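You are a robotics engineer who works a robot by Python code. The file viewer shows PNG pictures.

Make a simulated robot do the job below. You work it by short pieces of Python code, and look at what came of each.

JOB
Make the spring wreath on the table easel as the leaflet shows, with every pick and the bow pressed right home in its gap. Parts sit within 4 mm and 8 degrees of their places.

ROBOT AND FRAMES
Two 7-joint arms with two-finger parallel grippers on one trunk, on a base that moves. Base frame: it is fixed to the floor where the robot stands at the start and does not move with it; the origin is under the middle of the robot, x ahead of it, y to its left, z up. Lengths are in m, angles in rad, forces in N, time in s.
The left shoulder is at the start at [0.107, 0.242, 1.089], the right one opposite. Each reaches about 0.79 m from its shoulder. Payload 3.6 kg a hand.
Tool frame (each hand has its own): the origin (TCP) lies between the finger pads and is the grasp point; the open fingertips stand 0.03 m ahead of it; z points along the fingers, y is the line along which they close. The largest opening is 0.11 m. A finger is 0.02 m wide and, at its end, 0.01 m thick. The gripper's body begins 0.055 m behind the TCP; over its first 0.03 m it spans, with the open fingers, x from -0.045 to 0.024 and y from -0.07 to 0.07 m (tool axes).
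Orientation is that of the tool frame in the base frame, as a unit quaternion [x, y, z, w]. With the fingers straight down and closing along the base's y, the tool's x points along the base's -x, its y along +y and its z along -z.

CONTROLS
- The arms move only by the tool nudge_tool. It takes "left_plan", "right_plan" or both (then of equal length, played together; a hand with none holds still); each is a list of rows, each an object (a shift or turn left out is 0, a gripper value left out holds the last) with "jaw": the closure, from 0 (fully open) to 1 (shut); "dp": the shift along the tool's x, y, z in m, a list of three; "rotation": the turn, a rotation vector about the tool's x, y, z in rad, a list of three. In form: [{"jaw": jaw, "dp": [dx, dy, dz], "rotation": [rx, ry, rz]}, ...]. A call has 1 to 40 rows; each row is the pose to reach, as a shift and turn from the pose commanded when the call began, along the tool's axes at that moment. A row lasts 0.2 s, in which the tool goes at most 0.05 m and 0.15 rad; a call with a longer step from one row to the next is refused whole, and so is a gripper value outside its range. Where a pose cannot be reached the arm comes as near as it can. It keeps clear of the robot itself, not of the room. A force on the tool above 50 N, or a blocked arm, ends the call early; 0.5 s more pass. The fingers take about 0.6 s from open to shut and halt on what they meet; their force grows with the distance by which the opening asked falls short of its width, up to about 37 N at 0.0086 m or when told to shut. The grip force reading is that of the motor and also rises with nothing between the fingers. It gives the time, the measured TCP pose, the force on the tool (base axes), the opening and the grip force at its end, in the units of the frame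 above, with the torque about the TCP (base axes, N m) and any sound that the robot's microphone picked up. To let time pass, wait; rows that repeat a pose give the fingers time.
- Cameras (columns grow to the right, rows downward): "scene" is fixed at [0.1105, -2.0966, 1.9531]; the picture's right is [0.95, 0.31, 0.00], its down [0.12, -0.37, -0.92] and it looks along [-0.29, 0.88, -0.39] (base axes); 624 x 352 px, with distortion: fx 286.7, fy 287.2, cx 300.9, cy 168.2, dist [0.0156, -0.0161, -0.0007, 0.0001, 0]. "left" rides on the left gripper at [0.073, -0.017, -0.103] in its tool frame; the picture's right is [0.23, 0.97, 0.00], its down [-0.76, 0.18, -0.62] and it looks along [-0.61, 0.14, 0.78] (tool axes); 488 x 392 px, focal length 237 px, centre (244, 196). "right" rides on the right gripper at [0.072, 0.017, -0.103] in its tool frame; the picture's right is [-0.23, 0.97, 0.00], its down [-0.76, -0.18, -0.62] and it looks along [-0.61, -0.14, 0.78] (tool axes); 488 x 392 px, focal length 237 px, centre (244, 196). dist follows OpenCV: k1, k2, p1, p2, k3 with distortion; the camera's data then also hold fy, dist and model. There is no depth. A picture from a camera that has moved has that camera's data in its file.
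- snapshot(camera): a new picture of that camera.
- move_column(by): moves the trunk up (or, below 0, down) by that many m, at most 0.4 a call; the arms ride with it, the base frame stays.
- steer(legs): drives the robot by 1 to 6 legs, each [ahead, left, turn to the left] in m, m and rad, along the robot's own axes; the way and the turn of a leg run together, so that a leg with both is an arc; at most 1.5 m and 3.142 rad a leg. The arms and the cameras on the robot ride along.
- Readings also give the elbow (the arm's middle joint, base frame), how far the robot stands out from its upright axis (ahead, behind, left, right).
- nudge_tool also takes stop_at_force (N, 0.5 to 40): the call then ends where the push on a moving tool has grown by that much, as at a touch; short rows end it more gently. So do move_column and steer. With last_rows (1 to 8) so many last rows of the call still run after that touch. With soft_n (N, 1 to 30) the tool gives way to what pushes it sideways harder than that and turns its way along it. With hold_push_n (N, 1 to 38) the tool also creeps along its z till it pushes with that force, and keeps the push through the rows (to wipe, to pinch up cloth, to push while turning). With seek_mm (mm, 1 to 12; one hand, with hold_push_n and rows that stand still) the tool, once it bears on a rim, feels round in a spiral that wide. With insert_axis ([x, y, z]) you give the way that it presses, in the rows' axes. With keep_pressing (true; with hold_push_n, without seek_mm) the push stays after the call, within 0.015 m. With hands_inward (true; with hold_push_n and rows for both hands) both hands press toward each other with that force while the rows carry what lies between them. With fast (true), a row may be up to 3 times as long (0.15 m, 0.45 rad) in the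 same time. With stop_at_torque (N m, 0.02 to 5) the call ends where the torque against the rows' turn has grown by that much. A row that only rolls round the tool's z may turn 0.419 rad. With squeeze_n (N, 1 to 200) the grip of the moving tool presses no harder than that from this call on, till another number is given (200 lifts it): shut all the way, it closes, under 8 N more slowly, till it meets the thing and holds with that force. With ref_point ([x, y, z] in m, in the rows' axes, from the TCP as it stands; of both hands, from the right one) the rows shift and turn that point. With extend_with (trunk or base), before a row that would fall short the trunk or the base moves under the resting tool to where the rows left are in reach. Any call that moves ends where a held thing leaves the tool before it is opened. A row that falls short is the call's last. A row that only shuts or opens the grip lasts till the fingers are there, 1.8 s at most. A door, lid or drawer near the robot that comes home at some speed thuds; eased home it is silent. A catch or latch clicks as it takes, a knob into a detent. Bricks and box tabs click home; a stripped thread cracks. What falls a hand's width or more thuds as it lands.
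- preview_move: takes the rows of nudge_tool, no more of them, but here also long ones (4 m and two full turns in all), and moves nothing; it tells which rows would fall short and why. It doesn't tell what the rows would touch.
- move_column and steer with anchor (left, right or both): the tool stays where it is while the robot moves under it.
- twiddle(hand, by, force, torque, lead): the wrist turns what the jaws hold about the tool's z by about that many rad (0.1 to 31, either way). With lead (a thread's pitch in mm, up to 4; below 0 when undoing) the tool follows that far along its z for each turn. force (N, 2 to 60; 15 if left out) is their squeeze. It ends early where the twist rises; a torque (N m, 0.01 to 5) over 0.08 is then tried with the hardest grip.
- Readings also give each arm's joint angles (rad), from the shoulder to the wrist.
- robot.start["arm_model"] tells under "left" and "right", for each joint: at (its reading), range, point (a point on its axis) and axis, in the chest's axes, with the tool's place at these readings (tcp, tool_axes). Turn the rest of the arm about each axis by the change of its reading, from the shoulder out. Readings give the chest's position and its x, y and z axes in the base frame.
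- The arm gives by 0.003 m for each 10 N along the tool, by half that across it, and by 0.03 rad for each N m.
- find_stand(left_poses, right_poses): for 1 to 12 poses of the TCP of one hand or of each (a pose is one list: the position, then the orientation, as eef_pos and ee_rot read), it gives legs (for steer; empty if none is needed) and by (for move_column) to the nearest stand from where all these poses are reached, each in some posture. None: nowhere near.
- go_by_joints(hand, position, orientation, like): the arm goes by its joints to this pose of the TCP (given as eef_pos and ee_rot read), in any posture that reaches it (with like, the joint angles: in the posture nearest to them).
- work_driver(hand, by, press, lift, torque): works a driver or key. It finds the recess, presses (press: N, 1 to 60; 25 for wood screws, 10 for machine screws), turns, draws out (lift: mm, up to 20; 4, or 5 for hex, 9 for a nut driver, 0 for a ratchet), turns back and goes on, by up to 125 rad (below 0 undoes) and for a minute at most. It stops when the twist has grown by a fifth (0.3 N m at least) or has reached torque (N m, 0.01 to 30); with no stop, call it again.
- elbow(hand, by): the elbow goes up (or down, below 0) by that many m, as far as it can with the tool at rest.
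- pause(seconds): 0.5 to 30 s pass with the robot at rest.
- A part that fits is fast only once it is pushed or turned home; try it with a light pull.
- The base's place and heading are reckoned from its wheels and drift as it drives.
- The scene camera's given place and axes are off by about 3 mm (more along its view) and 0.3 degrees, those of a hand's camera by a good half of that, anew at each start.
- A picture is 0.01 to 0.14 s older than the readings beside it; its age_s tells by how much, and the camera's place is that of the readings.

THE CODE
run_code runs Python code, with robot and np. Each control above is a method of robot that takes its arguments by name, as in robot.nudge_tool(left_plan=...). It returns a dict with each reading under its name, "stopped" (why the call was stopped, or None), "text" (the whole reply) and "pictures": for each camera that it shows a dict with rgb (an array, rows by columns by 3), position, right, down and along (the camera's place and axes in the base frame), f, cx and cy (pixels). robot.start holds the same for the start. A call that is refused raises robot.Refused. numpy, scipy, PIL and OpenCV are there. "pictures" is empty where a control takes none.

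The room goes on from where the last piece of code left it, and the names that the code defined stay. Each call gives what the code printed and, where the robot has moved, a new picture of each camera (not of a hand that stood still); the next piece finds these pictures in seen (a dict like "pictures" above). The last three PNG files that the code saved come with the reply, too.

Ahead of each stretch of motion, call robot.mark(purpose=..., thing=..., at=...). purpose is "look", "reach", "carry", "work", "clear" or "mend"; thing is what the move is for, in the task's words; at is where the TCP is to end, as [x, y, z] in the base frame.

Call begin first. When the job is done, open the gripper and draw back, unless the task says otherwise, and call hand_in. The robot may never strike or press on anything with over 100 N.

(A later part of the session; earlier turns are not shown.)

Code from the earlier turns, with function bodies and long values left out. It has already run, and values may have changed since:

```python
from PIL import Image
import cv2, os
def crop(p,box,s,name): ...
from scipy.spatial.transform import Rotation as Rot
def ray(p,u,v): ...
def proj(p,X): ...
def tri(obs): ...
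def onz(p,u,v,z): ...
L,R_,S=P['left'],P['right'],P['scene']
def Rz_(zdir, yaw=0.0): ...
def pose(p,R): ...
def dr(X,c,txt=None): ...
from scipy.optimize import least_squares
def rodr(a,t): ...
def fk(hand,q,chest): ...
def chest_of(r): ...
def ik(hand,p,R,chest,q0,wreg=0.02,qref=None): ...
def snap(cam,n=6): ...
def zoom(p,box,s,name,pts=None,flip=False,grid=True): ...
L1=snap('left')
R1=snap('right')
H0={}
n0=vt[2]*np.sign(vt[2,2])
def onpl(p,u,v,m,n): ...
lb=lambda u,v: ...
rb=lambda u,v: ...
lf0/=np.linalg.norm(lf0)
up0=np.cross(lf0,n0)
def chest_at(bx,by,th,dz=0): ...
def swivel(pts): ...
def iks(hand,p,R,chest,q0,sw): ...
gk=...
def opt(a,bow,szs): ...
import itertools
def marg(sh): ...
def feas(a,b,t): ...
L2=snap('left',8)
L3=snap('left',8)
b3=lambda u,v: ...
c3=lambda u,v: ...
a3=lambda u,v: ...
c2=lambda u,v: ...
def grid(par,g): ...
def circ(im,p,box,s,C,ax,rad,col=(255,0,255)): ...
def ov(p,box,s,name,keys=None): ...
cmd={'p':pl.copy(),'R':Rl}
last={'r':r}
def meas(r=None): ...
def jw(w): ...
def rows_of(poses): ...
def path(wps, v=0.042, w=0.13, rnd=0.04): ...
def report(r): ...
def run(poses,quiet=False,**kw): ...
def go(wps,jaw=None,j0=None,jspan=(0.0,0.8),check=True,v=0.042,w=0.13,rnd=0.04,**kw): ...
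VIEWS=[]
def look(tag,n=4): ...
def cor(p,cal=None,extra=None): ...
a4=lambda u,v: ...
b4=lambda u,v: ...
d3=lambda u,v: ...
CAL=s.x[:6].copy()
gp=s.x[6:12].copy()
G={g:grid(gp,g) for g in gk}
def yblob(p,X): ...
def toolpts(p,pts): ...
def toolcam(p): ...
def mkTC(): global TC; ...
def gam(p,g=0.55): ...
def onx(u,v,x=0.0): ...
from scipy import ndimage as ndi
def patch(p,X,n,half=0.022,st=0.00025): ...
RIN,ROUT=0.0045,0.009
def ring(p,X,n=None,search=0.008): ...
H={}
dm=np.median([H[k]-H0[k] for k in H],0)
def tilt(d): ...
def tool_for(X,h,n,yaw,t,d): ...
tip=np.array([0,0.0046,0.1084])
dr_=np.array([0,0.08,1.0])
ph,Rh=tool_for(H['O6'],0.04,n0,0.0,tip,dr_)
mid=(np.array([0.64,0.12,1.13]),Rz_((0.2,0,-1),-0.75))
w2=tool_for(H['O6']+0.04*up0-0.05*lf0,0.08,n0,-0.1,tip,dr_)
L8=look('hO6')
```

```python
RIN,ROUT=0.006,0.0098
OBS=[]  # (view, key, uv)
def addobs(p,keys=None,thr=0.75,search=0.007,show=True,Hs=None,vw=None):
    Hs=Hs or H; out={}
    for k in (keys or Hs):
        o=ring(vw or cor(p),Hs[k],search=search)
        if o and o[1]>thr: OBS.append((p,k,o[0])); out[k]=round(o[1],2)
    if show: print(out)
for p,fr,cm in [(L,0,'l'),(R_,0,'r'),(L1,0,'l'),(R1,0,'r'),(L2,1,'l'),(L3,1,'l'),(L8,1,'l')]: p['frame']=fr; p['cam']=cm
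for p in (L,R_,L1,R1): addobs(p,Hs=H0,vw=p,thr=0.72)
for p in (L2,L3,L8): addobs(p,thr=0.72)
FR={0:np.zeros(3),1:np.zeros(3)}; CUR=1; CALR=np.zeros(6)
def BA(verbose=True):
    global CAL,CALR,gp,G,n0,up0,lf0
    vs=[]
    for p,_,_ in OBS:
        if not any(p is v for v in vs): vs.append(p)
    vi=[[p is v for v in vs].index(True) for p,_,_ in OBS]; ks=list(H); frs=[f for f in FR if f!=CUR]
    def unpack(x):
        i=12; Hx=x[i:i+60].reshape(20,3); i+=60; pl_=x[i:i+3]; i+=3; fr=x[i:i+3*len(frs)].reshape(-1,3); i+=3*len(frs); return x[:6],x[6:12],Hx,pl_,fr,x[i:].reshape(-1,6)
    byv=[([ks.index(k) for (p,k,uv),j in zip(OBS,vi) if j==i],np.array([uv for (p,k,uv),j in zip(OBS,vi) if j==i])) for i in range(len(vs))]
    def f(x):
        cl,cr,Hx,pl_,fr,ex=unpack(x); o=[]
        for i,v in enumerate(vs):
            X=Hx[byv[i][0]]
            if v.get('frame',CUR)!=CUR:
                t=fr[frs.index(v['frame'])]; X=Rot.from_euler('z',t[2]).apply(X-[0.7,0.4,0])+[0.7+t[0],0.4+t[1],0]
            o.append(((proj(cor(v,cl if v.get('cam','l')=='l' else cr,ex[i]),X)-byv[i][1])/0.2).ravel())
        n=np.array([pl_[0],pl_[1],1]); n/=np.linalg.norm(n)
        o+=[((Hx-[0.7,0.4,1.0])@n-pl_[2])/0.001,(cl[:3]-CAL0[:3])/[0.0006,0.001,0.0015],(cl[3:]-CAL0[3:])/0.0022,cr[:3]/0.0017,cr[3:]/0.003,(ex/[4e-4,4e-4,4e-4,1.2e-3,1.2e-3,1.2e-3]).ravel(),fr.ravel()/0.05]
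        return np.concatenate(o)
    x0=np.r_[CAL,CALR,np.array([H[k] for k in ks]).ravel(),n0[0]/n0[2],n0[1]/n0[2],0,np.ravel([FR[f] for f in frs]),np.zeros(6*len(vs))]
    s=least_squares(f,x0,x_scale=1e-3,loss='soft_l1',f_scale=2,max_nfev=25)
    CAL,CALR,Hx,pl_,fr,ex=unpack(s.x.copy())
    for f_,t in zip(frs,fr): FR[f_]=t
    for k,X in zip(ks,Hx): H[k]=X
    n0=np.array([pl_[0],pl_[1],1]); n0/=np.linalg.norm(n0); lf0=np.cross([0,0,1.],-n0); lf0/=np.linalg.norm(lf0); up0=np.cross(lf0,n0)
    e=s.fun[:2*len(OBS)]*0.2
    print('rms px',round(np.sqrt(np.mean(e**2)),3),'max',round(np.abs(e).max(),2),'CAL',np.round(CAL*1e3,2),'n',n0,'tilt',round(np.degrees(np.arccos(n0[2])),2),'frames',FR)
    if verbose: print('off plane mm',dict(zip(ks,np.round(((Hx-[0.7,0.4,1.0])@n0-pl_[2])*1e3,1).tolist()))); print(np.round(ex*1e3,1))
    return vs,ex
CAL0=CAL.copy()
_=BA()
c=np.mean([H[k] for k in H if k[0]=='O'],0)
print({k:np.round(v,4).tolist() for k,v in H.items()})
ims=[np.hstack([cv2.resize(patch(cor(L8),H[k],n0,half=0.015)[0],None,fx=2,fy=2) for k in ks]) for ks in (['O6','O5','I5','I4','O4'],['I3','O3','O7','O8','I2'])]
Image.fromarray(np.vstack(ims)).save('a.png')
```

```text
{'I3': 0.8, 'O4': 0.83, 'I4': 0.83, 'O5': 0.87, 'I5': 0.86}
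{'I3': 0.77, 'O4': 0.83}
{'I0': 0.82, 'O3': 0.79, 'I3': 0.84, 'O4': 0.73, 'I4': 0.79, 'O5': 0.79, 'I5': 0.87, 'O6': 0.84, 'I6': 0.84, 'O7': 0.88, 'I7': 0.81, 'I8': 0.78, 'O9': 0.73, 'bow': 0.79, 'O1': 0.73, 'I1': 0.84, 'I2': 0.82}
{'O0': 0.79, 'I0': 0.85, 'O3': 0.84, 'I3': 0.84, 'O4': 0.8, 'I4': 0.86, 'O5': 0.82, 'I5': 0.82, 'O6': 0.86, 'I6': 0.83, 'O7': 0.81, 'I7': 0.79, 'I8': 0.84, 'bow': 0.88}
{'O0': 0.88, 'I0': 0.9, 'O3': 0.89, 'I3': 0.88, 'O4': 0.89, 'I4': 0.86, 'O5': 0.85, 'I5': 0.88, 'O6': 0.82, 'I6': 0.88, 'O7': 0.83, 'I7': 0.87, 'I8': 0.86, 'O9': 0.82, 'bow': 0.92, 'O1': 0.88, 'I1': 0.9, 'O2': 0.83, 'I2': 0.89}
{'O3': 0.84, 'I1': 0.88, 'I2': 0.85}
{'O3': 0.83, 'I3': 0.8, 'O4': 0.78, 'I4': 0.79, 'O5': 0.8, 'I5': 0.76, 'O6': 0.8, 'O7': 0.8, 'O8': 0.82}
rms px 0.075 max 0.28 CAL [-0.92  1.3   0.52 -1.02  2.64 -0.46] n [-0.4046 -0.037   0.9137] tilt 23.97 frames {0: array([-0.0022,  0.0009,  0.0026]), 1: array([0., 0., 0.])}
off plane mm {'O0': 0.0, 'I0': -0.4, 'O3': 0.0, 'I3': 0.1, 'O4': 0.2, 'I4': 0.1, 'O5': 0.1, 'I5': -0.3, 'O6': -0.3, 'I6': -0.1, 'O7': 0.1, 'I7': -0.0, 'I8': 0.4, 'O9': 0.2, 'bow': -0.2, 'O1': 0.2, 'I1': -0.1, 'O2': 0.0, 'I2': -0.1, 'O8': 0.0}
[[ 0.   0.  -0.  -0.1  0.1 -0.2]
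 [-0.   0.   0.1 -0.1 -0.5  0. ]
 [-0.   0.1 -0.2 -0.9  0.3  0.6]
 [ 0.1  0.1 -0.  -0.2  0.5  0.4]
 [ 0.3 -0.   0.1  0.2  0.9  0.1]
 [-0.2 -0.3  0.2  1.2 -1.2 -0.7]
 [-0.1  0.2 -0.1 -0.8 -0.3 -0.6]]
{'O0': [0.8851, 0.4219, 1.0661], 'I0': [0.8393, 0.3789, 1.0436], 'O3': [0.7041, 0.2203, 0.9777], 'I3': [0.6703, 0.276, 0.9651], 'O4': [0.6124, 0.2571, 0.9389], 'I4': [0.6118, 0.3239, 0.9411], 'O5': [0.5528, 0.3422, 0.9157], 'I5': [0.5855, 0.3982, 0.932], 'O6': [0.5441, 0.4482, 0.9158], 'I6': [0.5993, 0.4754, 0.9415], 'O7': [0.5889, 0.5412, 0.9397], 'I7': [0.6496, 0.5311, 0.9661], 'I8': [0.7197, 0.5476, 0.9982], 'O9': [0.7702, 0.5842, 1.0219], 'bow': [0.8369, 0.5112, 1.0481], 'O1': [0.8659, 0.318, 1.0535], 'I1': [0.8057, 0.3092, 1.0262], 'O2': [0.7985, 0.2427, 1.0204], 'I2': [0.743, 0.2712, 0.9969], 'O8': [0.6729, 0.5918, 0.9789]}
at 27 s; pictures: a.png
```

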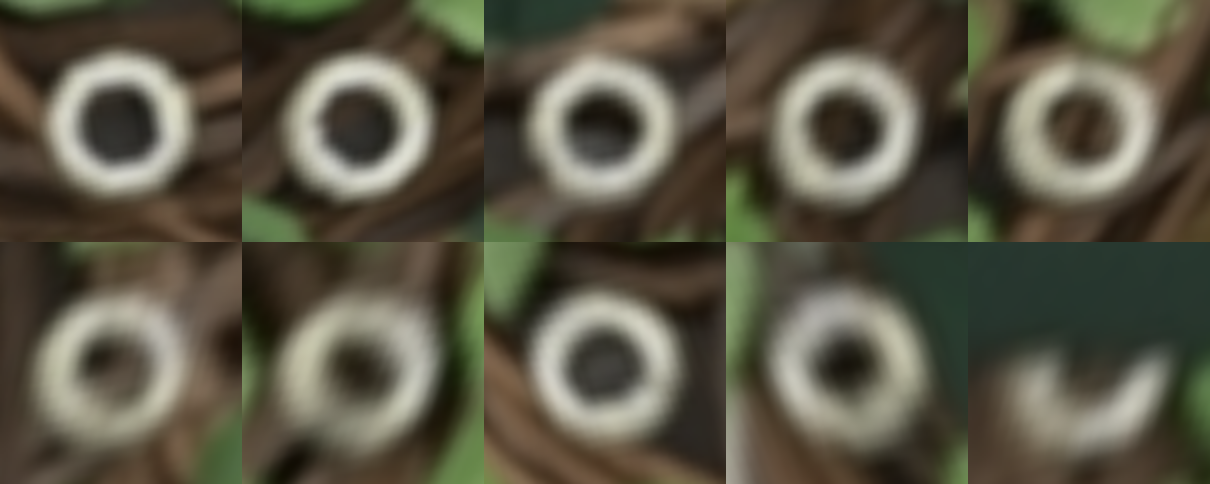

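```python
RIN,ROUT=0.0052,0.009
mkTC(); print(TC)
def tcp_cam(p):
    c=cor(p); Rc=np.array([c['right'],c['down'],c['along']]).T; Rm=np.array([TC['right'],TC['down'],TC['along']]).T
    R=Rot.from_matrix(Rc@Rm.T); return c['position']-R.apply(TC['position']),R
tip=onx(190+466/8,80+275/8); print(tip)
pc,Rc=tcp_cam(L8); print('cam-derived minus commanded',np.round((pc-cmd['p'])*1e3,1),(Rc*cmd['R'].inv()).as_rotvec())
def wl(v): return np.round(np.array([v@up0,v@lf0,v@n0])*1e3,1)
print('tip rel hole (up,left,n)',wl(pc+Rc.apply(tip)-H['O6']))
bias=(pc+Rc.apply(tip))-(cmd['p']+cmd['R'].apply(tip))
ph,Rh=tool_for(H['O6']-bias,0.005,n0,0.0,tip,dr_)
r=go([(ph,Rh)],v=0.02)
L9=look('nO6'); pc,Rc=tcp_cam(L9); print('tip rel hole',wl(pc+Rc.apply(tip)-H['O6']))
o=ring(cor(L9),H['O6']); print(wl(o[2]-H['O6']),o[1])
zoom(gam(cor(L9),0.7),(215,85,285,155),12,'a.png',pts={'tip':pc+Rc.apply(tip),'h':H['O6']})
```

```text
{'position': array([ 0.0719, -0.017 , -0.1044]), 'right': array([ 0.23  ,  0.9732, -0.0012]), 'down': array([-0.7609,  0.1791, -0.6236]), 'along': array([-0.6067,  0.1444,  0.7817]), 'f': 236.9, 'cx': 244.0, 'cy': 196.0}
[0.     0.0042 0.1062]
cam-derived minus commanded [1.  1.  1.1] [ 0.002   0.0046 -0.0011]
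tip rel hole (up,left,n) [ 1.6 -0.1 46.5]
t 28.9 stop: None p [0.4989 0.4474 1.0156] err mm [ 0.4  0.1 -1. ] rot [-0.001 -0.003 -0.002] F [-0.1, -0.6, -0.5] Tq [0.03, 0.03, -0.01] w 0.0332 g 11.1 q [ 1.46  2.07 -2.18  1.42  2.47 -0.68 -0.83] el [0.25 0.31 1.37]
   >> left joints allow a turn about the tool's z of: [2.618, -4.014]
tip rel hole [1.5 0.3 3.8]
[0.7 0.  0. ] 0.8275312781333923
at 29 s; pictures: scene, left, a.png
```

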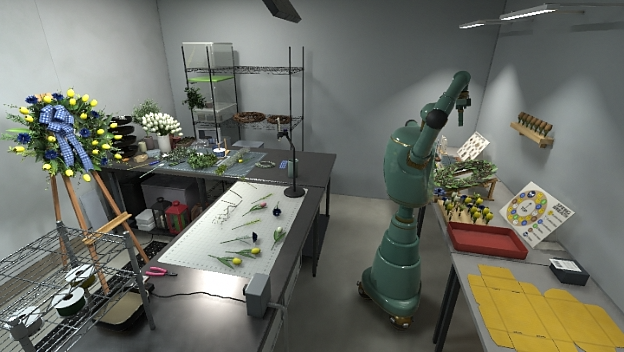

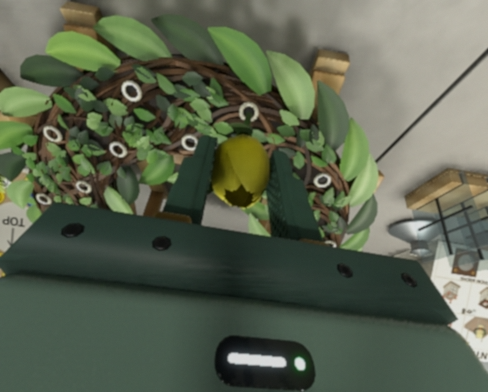

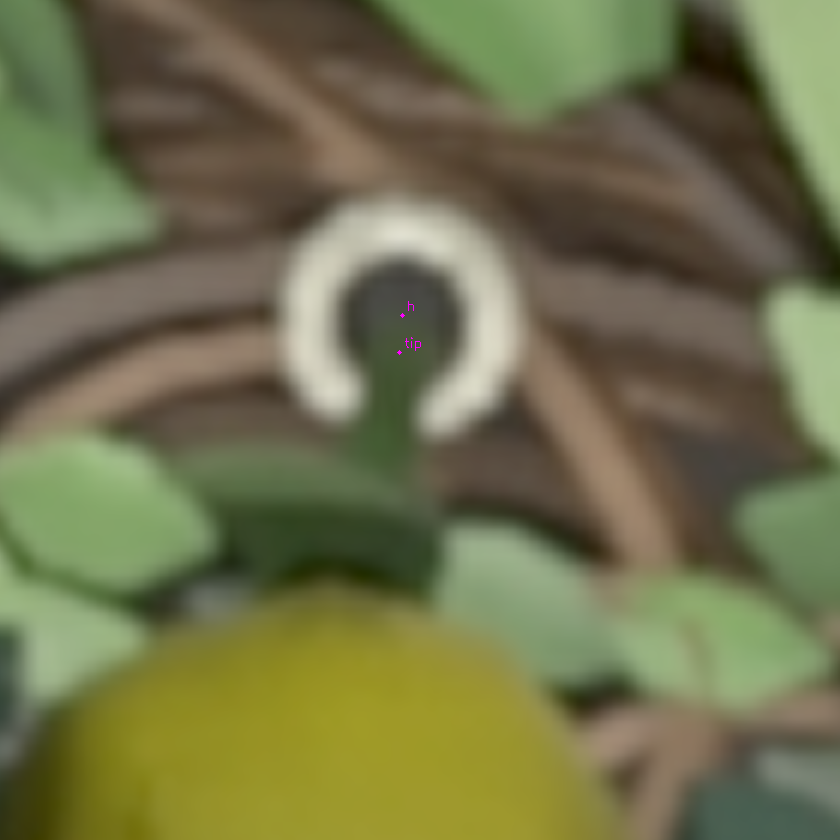

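```python
def depth(k,t=None):
    p,R=meas(); return wl(p+R.apply(tip if t is None else t)-H[k])
def line(d,dist,step=0.005,off=np.zeros(3),jaw=None):
    N=int(np.ceil(dist/step)); return [(cmd['p']+off+d*dist*(i+1)/N,cmd['R'],jaw) for i in range(N)]
robot.mark(purpose='work',thing='yellow tulip pick into its gap',at=(cmd['p']-0.04*n0).tolist())
r=run(line(-n0,0.046,off=-0.0009*up0-0.0003*lf0),stop_at_force=3.5)
print('tip',depth('O6'),'F',wl(np.array(r['left_ft_force']))/1e3)
L10=look('iO6'); pc,Rc=tcp_cam(L10); print('tip rel hole',wl(pc+Rc.apply(tip)-H['O6']))
zoom(gam(cor(L10),0.7),(195,90,295,220),8,'a.png',pts={'h':H['O6']})
```

```text
t 30.4 stop: stopped in row 5 (left hand): the force on the tool changed by as much as was asked; the commanded pose now lies on the row's line, as far along as the tool got p [0.5028 0.4482 1.0027] err mm [-13.5  -0.4  28.5] rot [-0.005 -0.001 -0.005] F [0.4, -0.1, -1.1] Tq [0.01, 0.01, 0.02] w 0.0332 g 11.3 q [ 1.51  2.04 -2.25  1.39  2.48 -0.66 -0.85] el [0.26 0.31 1.36]
   >> left joints allow a turn about the tool's z of: [2.618, -4.014]
   >> stopped in row 5 (left hand): the force on the tool changed by as much as was asked; the commanded pose now lies on the row's line, as far along as the tool got
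tip [ -2.6  -1.2 -10. ] F [-0.0913 -0.136  -1.1633]
tip rel hole [ 0.  -1.3 -9. ]
at 30 s; pictures: scene, left, a.png
```

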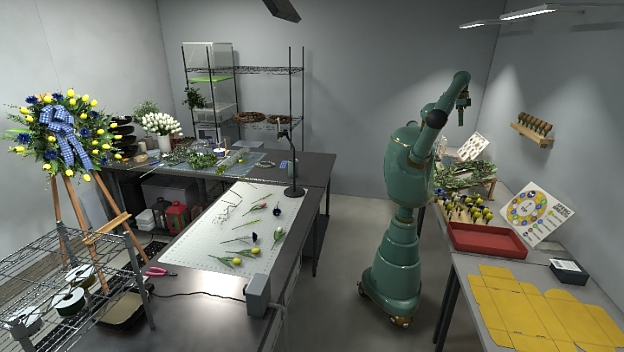

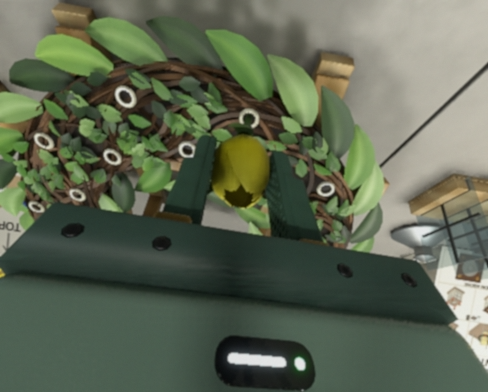

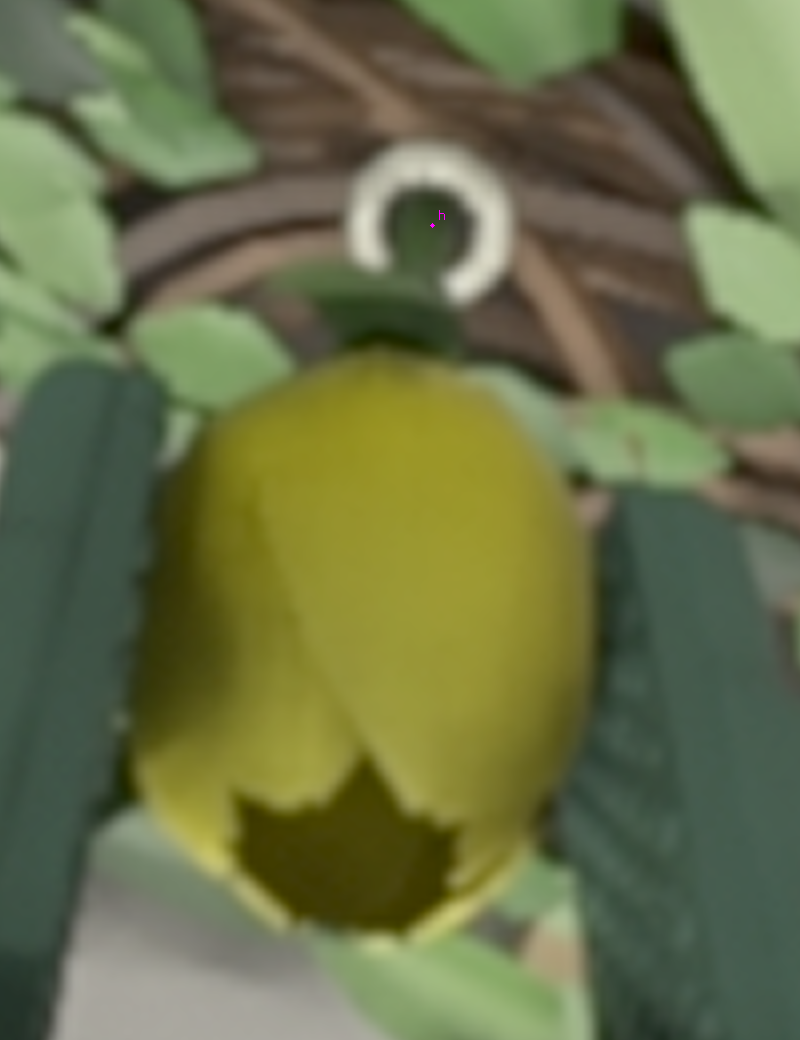

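```python
end=ph-0.046*n0-0.0009*up0-0.0003*lf0
cmd['p']=end+n0*((meas()[0]-end)@n0)
def run(poses,quiet=False,**kw):
    p0=cmd['p'].copy()
    r=robot.nudge_tool(left_plan=rows_of(poses),**kw); last['r']=r
    cmd['p'],cmd['R']=np.array(poses[-1][0]),poses[-1][1]
    if r['stopped'] or 'hold_push_n' in kw:
        a=np.array(poses[0][0]) if len(poses)>1 else p0; d=cmd['p']-a
        d=d/np.linalg.norm(d) if np.linalg.norm(d)>1e-5 else cmd['R'].apply([0,0,1])
        cmd['p']=cmd['p']+d*((meas(r)[0]-cmd['p'])@d)
    if not quiet: report(r)
    return r
r=run(line(-n0,0.035,step=0.004,jaw=1.0),stop_at_force=10,squeeze_n=22)
print('tip',depth('O6'),'F',wl(np.array(r['left_ft_force']))/1e3)
L11=look('iO6b'); pc,Rc=tcp_cam(L11); print('tip rel hole',wl(pc+Rc.apply(tip)-H['O6']))
zoom(gam(cor(L11),0.7),(195,90,295,220),8,'a.png',pts={'h':H['O6']})
```

```text
t 31.8 stop: stopped in row 5 (left hand): the force on the tool changed by as much as was asked; the commanded pose now lies on the row's line, as far along as the tool got p [0.5077 0.4483 0.9936] err mm [-0.   0.5  0. ] rot [-0.001  0.001 -0.004] F [0.3, 1.3, -8.1] Tq [0.04, 0.1, -0.04] w 0.0331 g 21.3 q [ 1.54  2.01 -2.29  1.37  2.48 -0.65 -0.86] el [0.27 0.31 1.36]
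   >> left joints allow a turn about the tool's z of: [2.618, -4.014]
   >> stopped in row 5 (left hand): the force on the tool changed by as much as was asked; the commanded pose now lies on the row's line, as far along as the tool got
tip [ -2.   -1.1 -20.3] F [-2.9102  1.2673 -7.5707]
tip rel hole [  0.3  -1.7 -20.1]
at 32 s; pictures: scene, left, a.png
```

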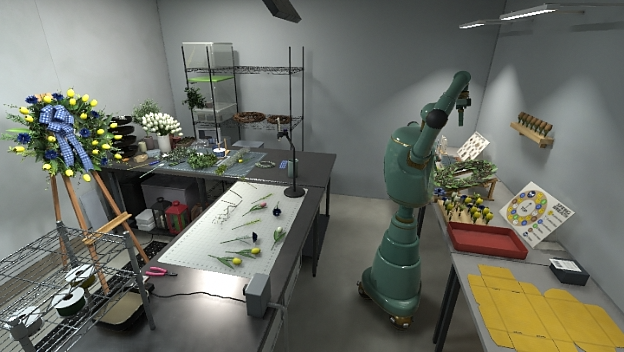

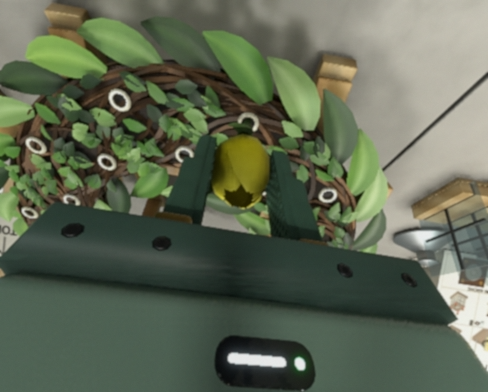

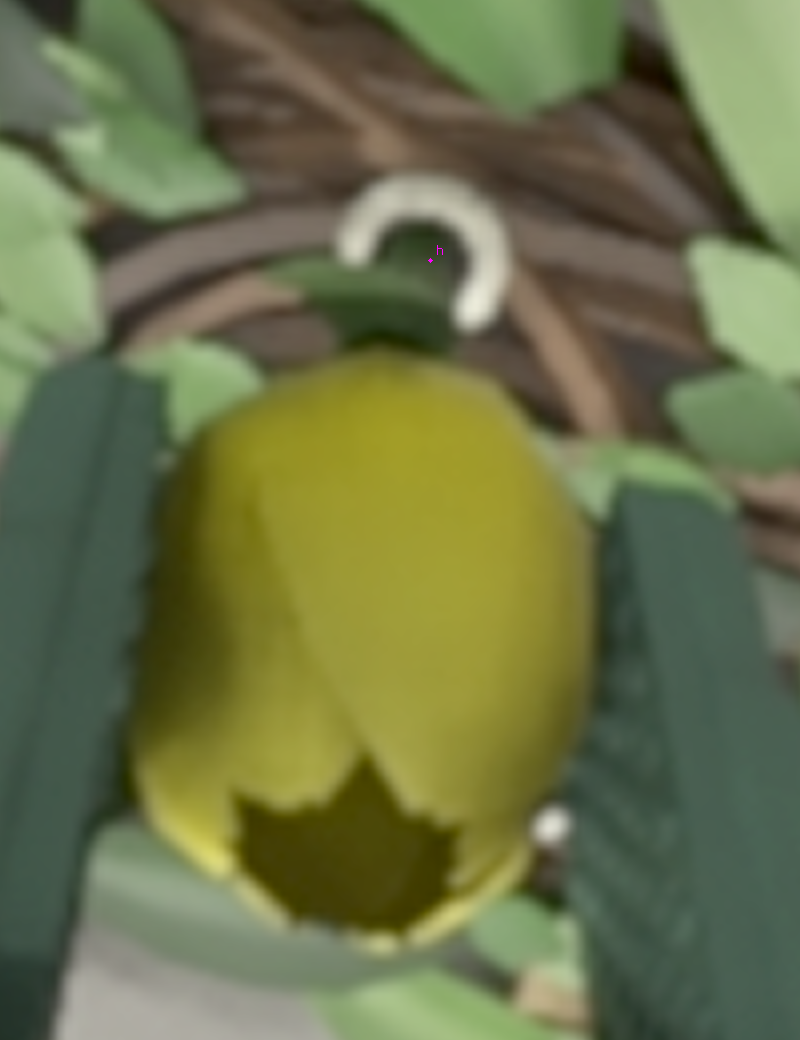

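```python
def ringshift(p):
    c=cor(p); o={}
    for k in H:
        x=ring(c,H[k],search=0.005)
        if x and x[1]>0.82: o[k]=wl(x[2]-H[k])[:2].tolist()
    return o
print(ringshift(L11))
ax=(dr_/np.linalg.norm(dr_)).tolist()
try:
    r=run([(cmd['p'].copy(),cmd['R'],None)]*10,hold_push_n=17,insert_axis=ax)
except robot.Refused as e: print('refused',e)
else:
    print('tip',depth('O6'),'F',wl(np.array(r['left_ft_force']))/1e3)
    L12=look('iO6c'); pc,Rc=tcp_cam(L12); print('tip rel hole',wl(pc+Rc.apply(tip)-H['O6'])); print(ringshift(L12))
    zoom(gam(cor(L12),0.7),(195,90,295,220),8,'a.png',pts={'h':H['O6']})
```

```text
{'O3': [0.3, 0.2], 'O4': [0.5, 0.2], 'I4': [0.3, -0.5], 'O5': [0.5, -0.5], 'O7': [0.5, -1.0]}
t 34.2 stop: None p [0.5114 0.4482 0.9857] err mm [0.2 0.7 0. ] rot [-0.001 -0.005 -0.002] F [-7.8, 0.0, 16.5] Tq [-0.11, -0.02, -0.07] w 0.0331 g 21.1 q [ 1.61  1.99 -2.37  1.32  2.51 -0.64 -0.89] el [0.27 0.31 1.35]
   >> left joints allow a turn about the tool's z of: [2.443, -4.014]
   >> heard: snap
tip [ -1.3  -1.6 -29. ] F [-0.3932  0.7098 18.2327]
tip rel hole [  0.8  -0.7 -29.5]
{'O3': [1.0, 0.7], 'O4': [1.0, 1.2], 'I4': [0.7, 0.5], 'O5': [1.2, 0.5], 'O7': [0.8, -0.5]}
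at 34 s; pictures: scene, right, left, a.png
```

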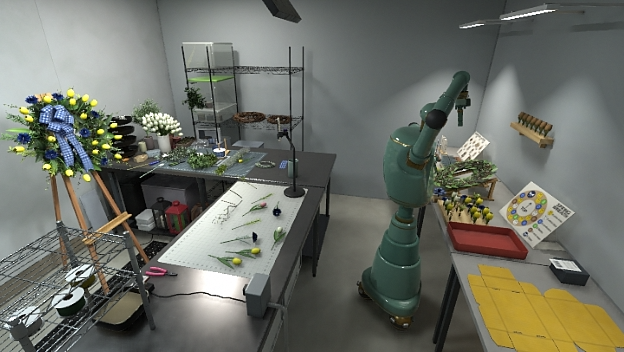

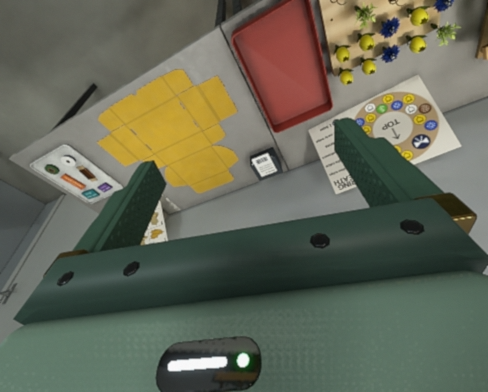

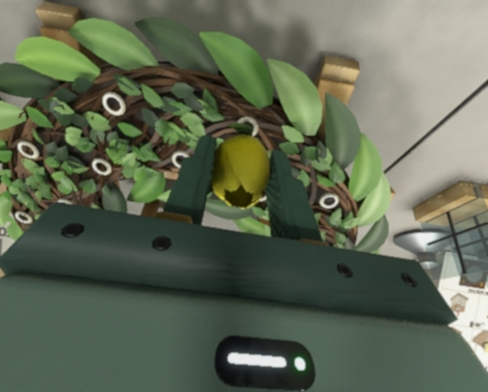

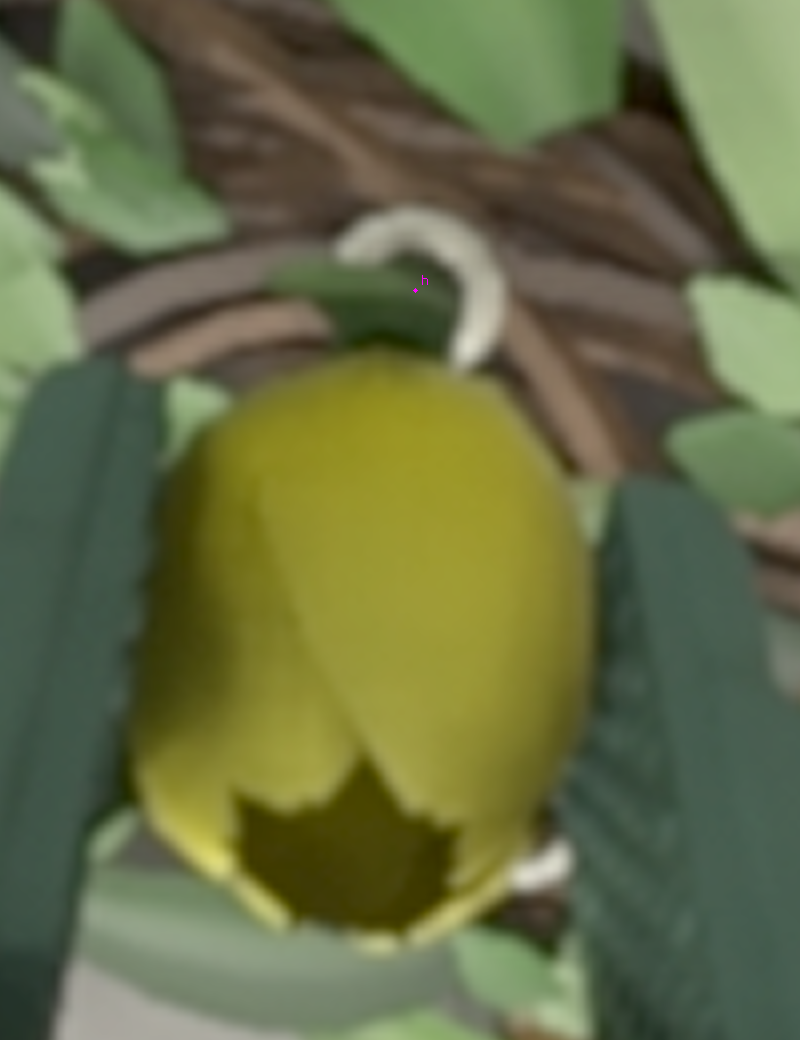

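```python
r=run([(cmd['p'].copy(),cmd['R'],None)]*6,hold_push_n=22,insert_axis=ax)
print('tip',depth('O6'),'F',wl(np.array(r['left_ft_force']))/1e3)
L13=look('iO6d'); pc,Rc=tcp_cam(L13); print('tip rel hole',wl(pc+Rc.apply(tip)-H['O6'])); print(ringshift(L13))
r=robot.pause(seconds=0.5); last['r']=r; report(r); print('tip',depth('O6'),'F',wl(np.array(r['left_ft_force']))/1e3)
```

```text
t 35.7 stop: None p [0.5115 0.4483 0.9855] err mm [0.2 0.9 0. ] rot [-0.001 -0.007 -0.002] F [-10.0, 0.2, 22.1] Tq [-0.03, 0.01, -0.03] w 0.0331 g 21.5 q [ 1.61  1.99 -2.37  1.32  2.51 -0.64 -0.89] el [0.27 0.31 1.35]
   >> left joints allow a turn about the tool's z of: [2.443, -4.014]
tip [ -1.   -1.5 -29.3] F [-0.103   1.1091 24.2324]
tip rel hole [  0.8  -0.5 -29.8]
{'O3': [0.7, 1.5], 'O4': [1.0, 1.5], 'I4': [0.7, 0.8], 'O5': [1.0, 0.7], 'O7': [0.7, -0.2]}
t 36.2 stop: None p [0.5115 0.4482 0.9855] err mm [0.2 0.8 0. ] rot [ 0.001 -0.007 -0.001] F [-10.0, -0.4, 21.5] Tq [-0.03, -0.05, -0.04] w 0.0331 g 21.2 q [ 1.61  1.99 -2.37  1.32  2.51 -0.64 -0.89] el [0.27 0.31 1.35]
tip [ -1.   -1.4 -29.3] F [-0.3967  0.5116 23.7063]
at 36 s; pictures: scene
```

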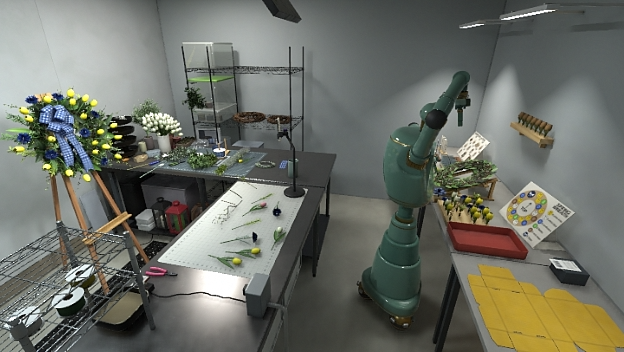

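```python
cmd['p']=cmd['p']-n0*0.0071
r=run(line(n0,0.0085,step=0.003))
print('tip',depth('O6'),'F',wl(np.array(r['left_ft_force']))/1e3)
robot.mark(purpose='clear',thing='yellow tulip pick',at=(cmd['p']+0.07*n0).tolist())
r=run([(cmd['p'].copy(),cmd['R'],jw(0.052))])
L14=look('rO6'); pc,Rc=tcp_cam(L14); print('cam-cmd',np.round((pc-cmd['p'])*1e3,1),(Rc*cmd['R'].inv()).as_rotvec()); print(ringshift(L14))
zoom(gam(cor(L14),0.7),(185,90,305,220),8,'a.png',pts={'h':H['O6']})
```

```text
t 37.1 stop: None p [0.5121 0.4487 0.9853] err mm [ 1.3  1.3 -1.4] rot [-0.002  0.001  0.   ] F [-3.0, 1.3, 1.7] Tq [0.03, 0.11, 0.02] w 0.0331 g 21.2 q [ 1.59  1.99 -2.35  1.34  2.5  -0.64 -0.87] el [0.27 0.31 1.35]
   >> left joints allow a turn about the tool's z of: [2.443, -4.014]
tip [ -1.4  -1.  -29.7] F [-1.931   1.5676  2.7192]
t 37.7 stop: None p [0.5114 0.4476 0.9851] err mm [ 0.6  0.2 -1.6] rot [-0.002  0.003  0.   ] F [0.2, -0.2, 0.3] Tq [0.03, -0.02, 0.0] w 0.052 g 0.0 q [ 1.59  1.99 -2.35  1.34  2.5  -0.64 -0.87] el [0.28 0.31 1.35]
   >> left joints allow a turn about the tool's z of: [2.443, -4.014]
cam-cmd [ 3.1  0.8 -1.7] [-0.001   0.0039 -0.0008]
{'O3': [-2.0, 1.5], 'O4': [-1.3, 1.5], 'I4': [-1.5, 0.8], 'O5': [-0.7, 0.7]}
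at 38 s; pictures: scene, right, left, a.png
```

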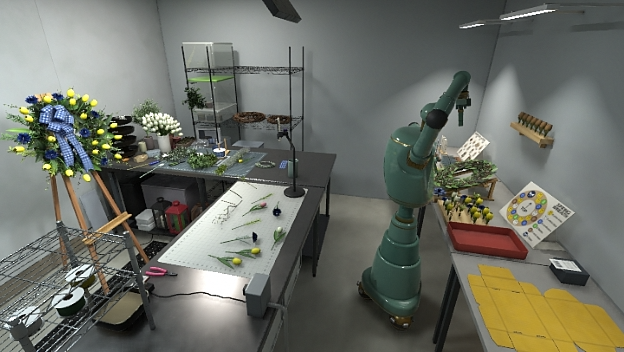

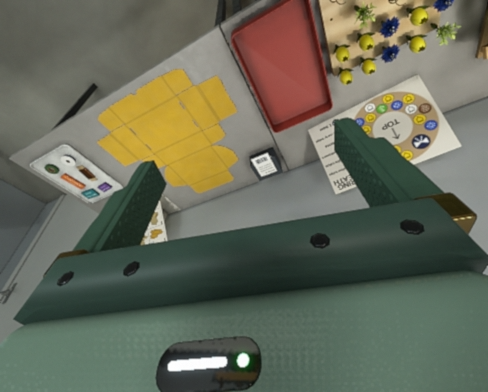

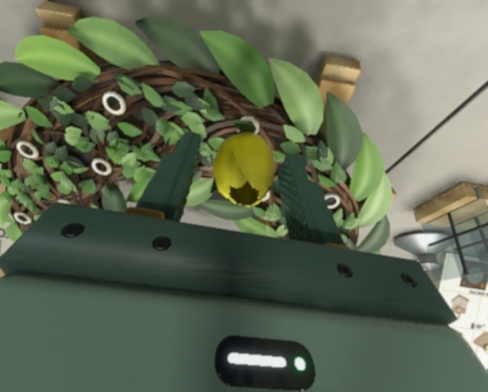

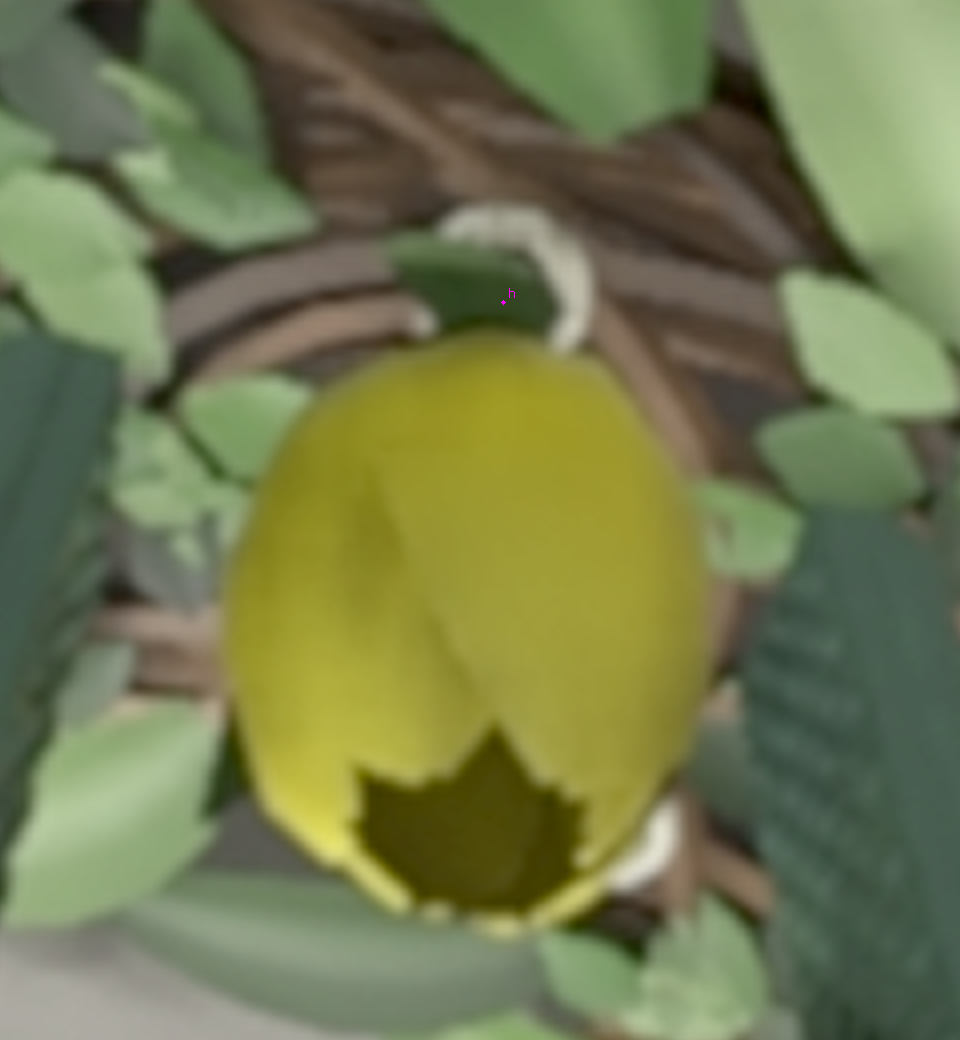

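```python
cmd['p']=cmd['p']+np.array([0.0013,0.0004,-0.0016])
done={'O6':'Y'}; board={g:k for g,k in gk.items() if g!=(1,0)}
BOWP=np.array([0.5245,0.148,0.858]); bow_home=True
SHAPE={'Y':(0.04,0.098,0.023),'W':(0.04,0.098,0.024),'B':(0.045,0.078,0.026),'G':(0.04,0.10,0.034),'T':(0.035,0.108,0.022),'bow':(0.03,0.07,0.058)}
def boxpts(x,y,z,n=(3,3,4)):
    return np.array(list(itertools.product(*[np.linspace(a[0],a[1],m) for a,m in zip((x,y,z),n)])))
def handpts(w,held=None):
    P_=[]
    for s in (1,-1):
        P_+=[boxpts((-.01,.01),(s*w/2,s*(w/2+.010)),(0.012,0.03),(3,2,3)),boxpts((-.011,.011),(s*w/2,s*(w/2+.019)),(-0.055,0.012),(3,2,7))]
    P_+=[boxpts((-.045,.024),(-.07,.07),(-.085,-.055),(5,9,2)),boxpts((0.03,.10),(-.045,.02),(-.13,-.08),(4,4,2))]
    if held is not None:
        L_,rad=held; P_+=[np.array([[0,0,z] for z in np.linspace(0.03,L_,8)]),np.array([[rad*np.cos(a),rad*np.sin(a),z] for a in np.arange(8)*np.pi/4 for z in (0.0,0.025)])]
    return np.vstack(P_)
def obstacles(skip=()):
    o=[(k,H[k],n0,SHAPE[kd]) for k,kd in done.items() if k not in skip]+[(g,G[g],np.array([0,0,1.]),SHAPE[kd]) for g,kd in board.items() if g not in skip]
    if bow_home and 'bowp' not in skip: o.append(('bowp',BOWP,np.array([0,0,1.]),SHAPE['bow']))
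    return o
def clear(p,R,w,held=None,skip=(),wreath=True):
    X=p+R.apply(handpts(w,held)); best=(9,None)
    for k,B,a,(h0,h1,rad) in obstacles(skip):
        d=X-B; h=d@a; rr=np.linalg.norm(d-np.outer(h,a),axis=1)
        d1=np.maximum(rr-rad,0); d2=np.maximum(np.maximum(h-h1,h0-h),0); dd=np.where((d1>0)|(d2>0),np.hypot(d1,d2),np.maximum(rr-rad,h-h1))
        dd=np.minimum(dd,np.hypot(np.maximum(rr-0.007,0),np.maximum(h-h0,0)))
        if dd.min()<best[0]: best=(dd.min(),k)
    if wreath:
        c=np.mean([H['O3'],H['O8']],0)+0.027*up0; d=X-c; h=d@n0; rr=np.linalg.norm(d-np.outer(h,n0),axis=1)
        dd=np.hypot(np.maximum(np.abs(rr-0.165)-0.08,0),np.maximum(h-0.006,0))
        if dd.min()<best[0]: best=(dd.min(),'wreath')
    return round(float(best[0]),3),best[1]
def shoulder(): return fk('left',last['r']['left_joint angles'],chest_of(last['r']))[2][1]
def audit(wps,w,held=None,skip=(),**kw):
    ps,_=path(wps,**kw); sh=shoulder(); cl=[clear(p,R,w,held,skip) for p,R in ps]; ds=[np.linalg.norm(p-0.19*R.apply([0,0,1])-sh) for p,R in ps]
    print(len(ps),'rows; wrist-shoulder',round(min(ds),3),round(max(ds),3),'clear',[(c[0],c[1]) for c in cl if c[0]<0.025])
def Rboard(yaw=-np.pi/2): return Rz_((0,0,-1),gp[3]+yaw)
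def mix(Ra,Rb_,a): return Ra*Rot.from_rotvec((Ra.inv()*Rb_).as_rotvec()*a)
def chain(pts,Ra,Rb_):
    # spread the turn over the way by length
    s=np.r_[0,np.cumsum(np.linalg.norm(np.diff(pts,axis=0),axis=1))]; return [(p,mix(Ra,Rb_,a/s[-1])) for p,a in zip(pts,s)]
g=(1,4); pg=G[g]+[0.002,0,0.080]; Rg_=Rboard()
wps=chain([cmd['p']+0.085*n0,np.array([0.56,0.27,1.10]),pg+[0,0,0.10]],cmd['R'],Rg_)+[(pg,Rg_)]
audit(wps,0.052,skip=(g,)); go(wps,check='only')
```

```text
19 rows; wrist-shoulder 0.317 0.501 clear [(0.001, 'O6'), (0.003, 'O6'), (0.02, 'O6'), (0.019, (2, 4)), (0.003, (2, 4)), (0.002, (2, 4))]
19 every row is in reach
at 38 s; pictures: scene
```

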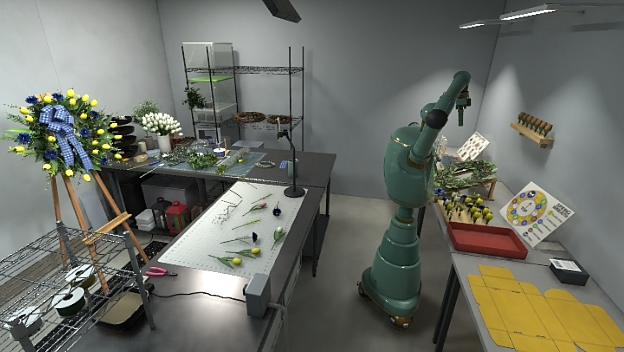

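```python
pg=G[g]+[0.0015,0,0.080]
wps=chain([cmd['p']+0.085*n0,np.array([0.56,0.27,1.10]),pg+[0,0,0.10]],cmd['R'],Rg_)+[(pg,Rg_)]
robot.mark(purpose='reach',thing='white tulip pick',at=pg.tolist())
r=go(wps,rnd=0.03)
La=look('pre14'); pc,Rc=tcp_cam(La); print('cam-cmd',np.round((pc-cmd['p'])*1e3,1),(Rc*cmd['R'].inv()).as_rotvec())
ov(gam(cor(La),0.7),(130,60,350,240),5,'a.png',keys=list(board))
```

```text
t 42.0 stop: None p [0.6165 0.0857 0.9381] err mm [ 0.7 -0.9 -0.1] rot [0.001 0.004 0.004] F [-0.4, -0.3, 0.9] Tq [0.02, 0.01, 0.0] w 0.052 g 0.1 q [ 0.7   1.25 -1.4   1.98  1.36 -1.27 -0.15] el [0.46 0.28 1.28]
   >> left joints allow a turn about the tool's z of: [2.793, -3.142]
cam-cmd [-0.2  0.6 -0.2] [-0.0002  0.0028  0.0009]
at 42 s; pictures: scene, left, a.png
```

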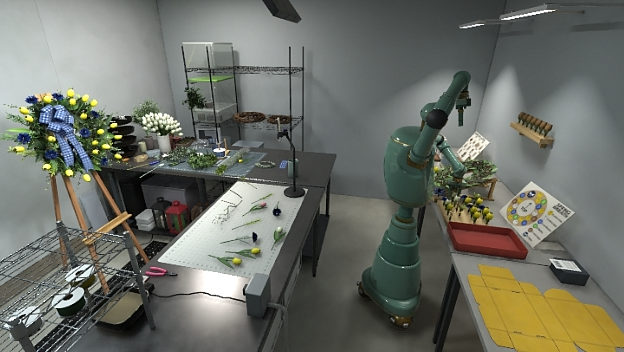

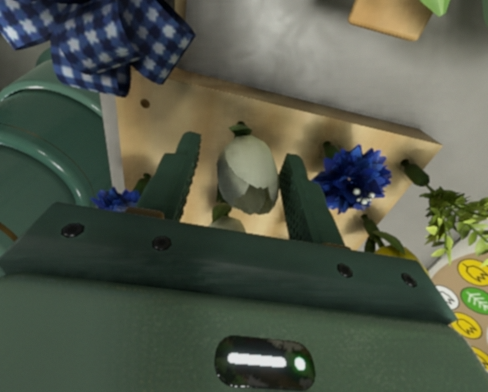

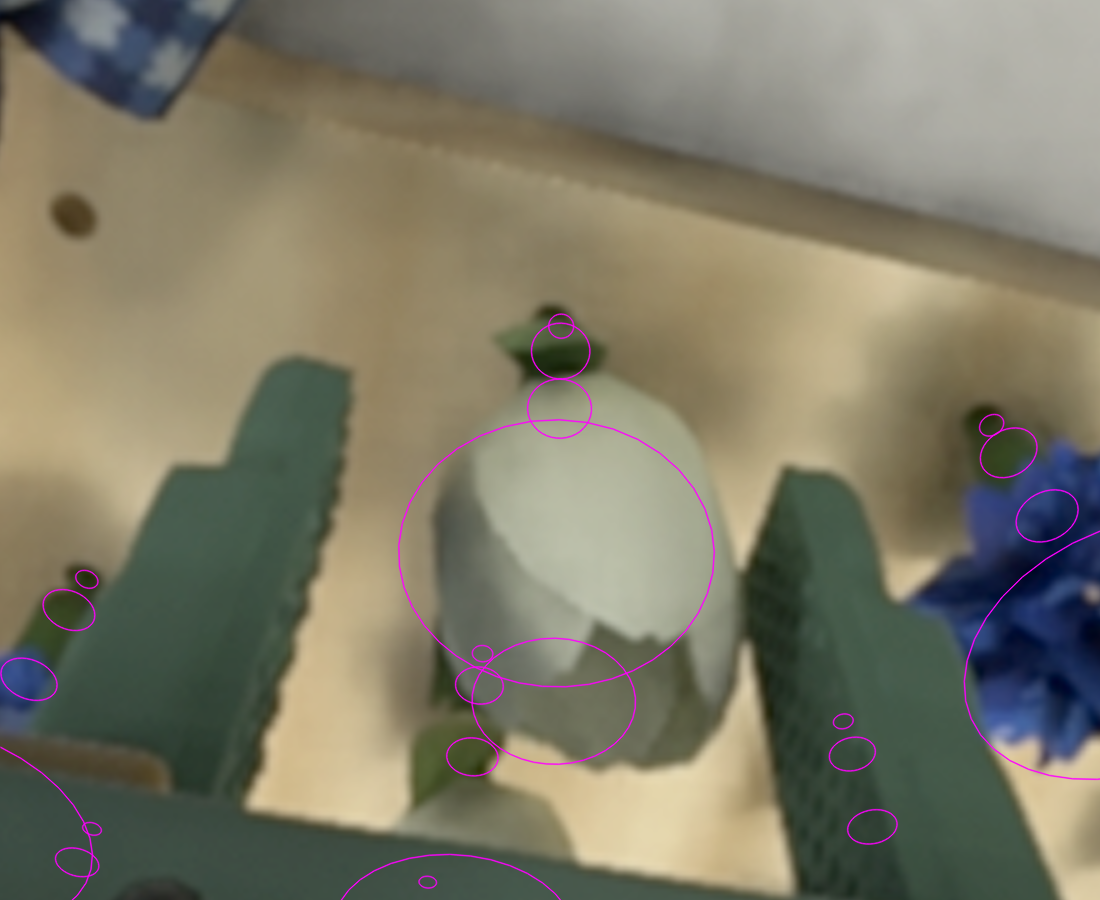

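```python
def close(sq=20):
    r=run([(cmd['p'].copy(),cmd['R'],1.0)],squeeze_n=sq); return r
def yaw_scan(k,w,h,t=np.array([0,0,0.106]),d=(0,0,1)):
    for y in np.arange(-3.0,3.01,0.3):
        p,R=tool_for(H[k],-0.03,n0,y,t,d); c=clear(p,R,w,wreath=False); print('%.1f:%.3f'%(y,c[0]),end=' ')
    print()
r=close()
tipW=np.array([0,0.004,0.106])
yaw_scan('O5',0.052,0.077)
ph,Rh=tool_for(H['O5'],0.027,n0,-0.5,tipW,dr_)
top=G[g]+[0.001,0,0.225]
wps=[(G[g]+[0.001,0,0.125],Rg_)]+chain([top-[0,0,0.04],np.array([0.60,0.20,1.11]),ph+0.045*n0],Rg_,Rh)+[(ph,Rh)]
del board[g]
audit(wps,0.034,held=(0.108,0.018),rnd=0.03); go(wps,check='only',rnd=0.03)
```

```text
t 43.2 stop: None p [0.6164 0.0857 0.9384] err mm [ 0.6 -0.9  0.2] rot [-0.     0.006  0.004] F [0.7, 0.2, 0.2] Tq [0.0, 0.0, -0.02] w 0.0355 g 17.1 q [ 0.7   1.25 -1.4   1.98  1.36 -1.27 -0.15] el [0.46 0.28 1.28]
   >> left joints allow a turn about the tool's z of: [2.793, -3.142]
-3.0:0.036 -2.7:0.035 -2.4:0.039 -2.1:0.053 -1.8:0.058 -1.5:0.058 -1.2:0.058 -0.9:0.053 -0.6:0.040 -0.3:0.035 -0.0:0.036 0.3:0.035 0.6:0.033 0.9:0.035 1.2:0.044 1.5:0.050 1.8:0.050 2.1:0.044 2.4:0.035 2.7:0.033 3.0:0.035 
14 rows; wrist-shoulder 0.313 0.387 clear [(0.012, (2, 4)), (0.019, 'wreath')]
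14 every row is in reach
at 43 s; pictures: scene, left
```

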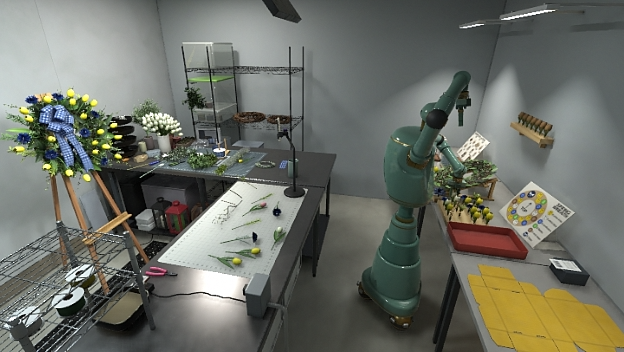

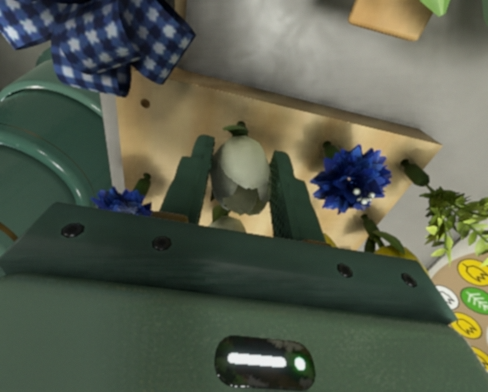

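```python
cur={}
def carry(g,k,yaw,t,d,mids,name,held=(0.108,0.018),h=0.027,dry=False,lift=0.105,base=None):
    B=G[g] if base is None else base
    R0=cmd['R']; ph,Rh=tool_for(H[k],h,n0,yaw,t,d); p0=cmd['p'].copy()
    wps=[(p0+[0,0,0.045],R0)]+chain([p0+[0,0,lift]]+[np.array(m) for m in mids[:-1]]+[ph+mids[-1]*n0],R0,Rh)+[(ph,Rh)]
    board.pop(g,None)
    audit(wps,last['r']['left_gripper_width'],held=held,rnd=0.03)
    if dry: go(wps,check='only',rnd=0.03); return
    robot.mark(purpose='carry',thing=name,at=(ph-(h+0.03)*n0).tolist())
    go(wps,rnd=0.03); cur.update(k=k,yaw=yaw,t=np.array(t),d=np.array(d),name=name)
    hover()
def hover():
    k=cur['k']; v=look('h'+k,6); cur['v']=v; v['frame']=CUR; v['cam']='l'
    c=cor(v); pc,Rc=tcp_cam(v); o=ring(c,H[k],search=0.005); cur['ring']=o[2]
    print('ring seen minus model',wl(o[2]-H[k]),round(o[1],2),'others',ringshift(v)); print('tip rel ring',wl(pc+Rc.apply(cur['t'])-o[2]),'tip px',proj(TC,cur['t']))
    box=(220,85,275,150); s=14
    a=zoom(gam(c,0.6),box,s,None); b=a.copy()
    for X,col in [(proj(TC,cur['t']),(255,0,255)),(o[0],(255,0,0))]: cv2.circle(b,tuple(np.round((X-box[:2])*s).astype(int).tolist()),3,col,-1)
    for u in range(225,275,5): cv2.line(b,((u-220)*s,0),((u-220)*s,12),(255,255,0),1); cv2.putText(b,str(u),((u-220)*s-14,26),0,0.45,(255,255,0),1)
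    for w_ in range(90,150,5): cv2.line(b,(0,(w_-85)*s),(12,(w_-85)*s),(255,255,0),1); cv2.putText(b,str(w_),(14,(w_-85)*s+4),0,0.45,(255,255,0),1)
    Image.fromarray(b).save('a.png')
carry(g,'O5',-1.3,tipW,dr_,[(0.60,0.20,1.11),0.045],'white tulip pick')
```

```text
14 rows; wrist-shoulder 0.31 0.377 clear [(0.011, (2, 4)), (0.019, 'wreath')]
t 46.4 stop: None p [0.5026 0.3382 1.0394] err mm [-0.3 -0.2  0.4] rot [ 0.     0.004 -0.   ] F [0.4, 0.3, 0.1] Tq [0.01, 0.01, 0.03] w 0.0332 g 17.6 q [ 1.1   2.15 -1.94  2.    1.6  -0.47 -1.19] el [0.25 0.3  1.43]
   >> left joints allow a turn about the tool's z of: [1.745, -4.189]
ring seen minus model [-3.5  0.2 -0. ] 0.89 others {'I4': [-3.8, 0.2], 'O5': [-3.5, 0.2], 'I5': [-3.8, -0.0], 'O1': [-3.5, 0.2], 'I1': [-3.8, -0.0], 'I2': [-4.0, 0.2]}
tip rel ring [ 2.8 -0.5 26.6] tip px [248.0424 114.4083]
at 46 s; pictures: scene, left, a.png
```

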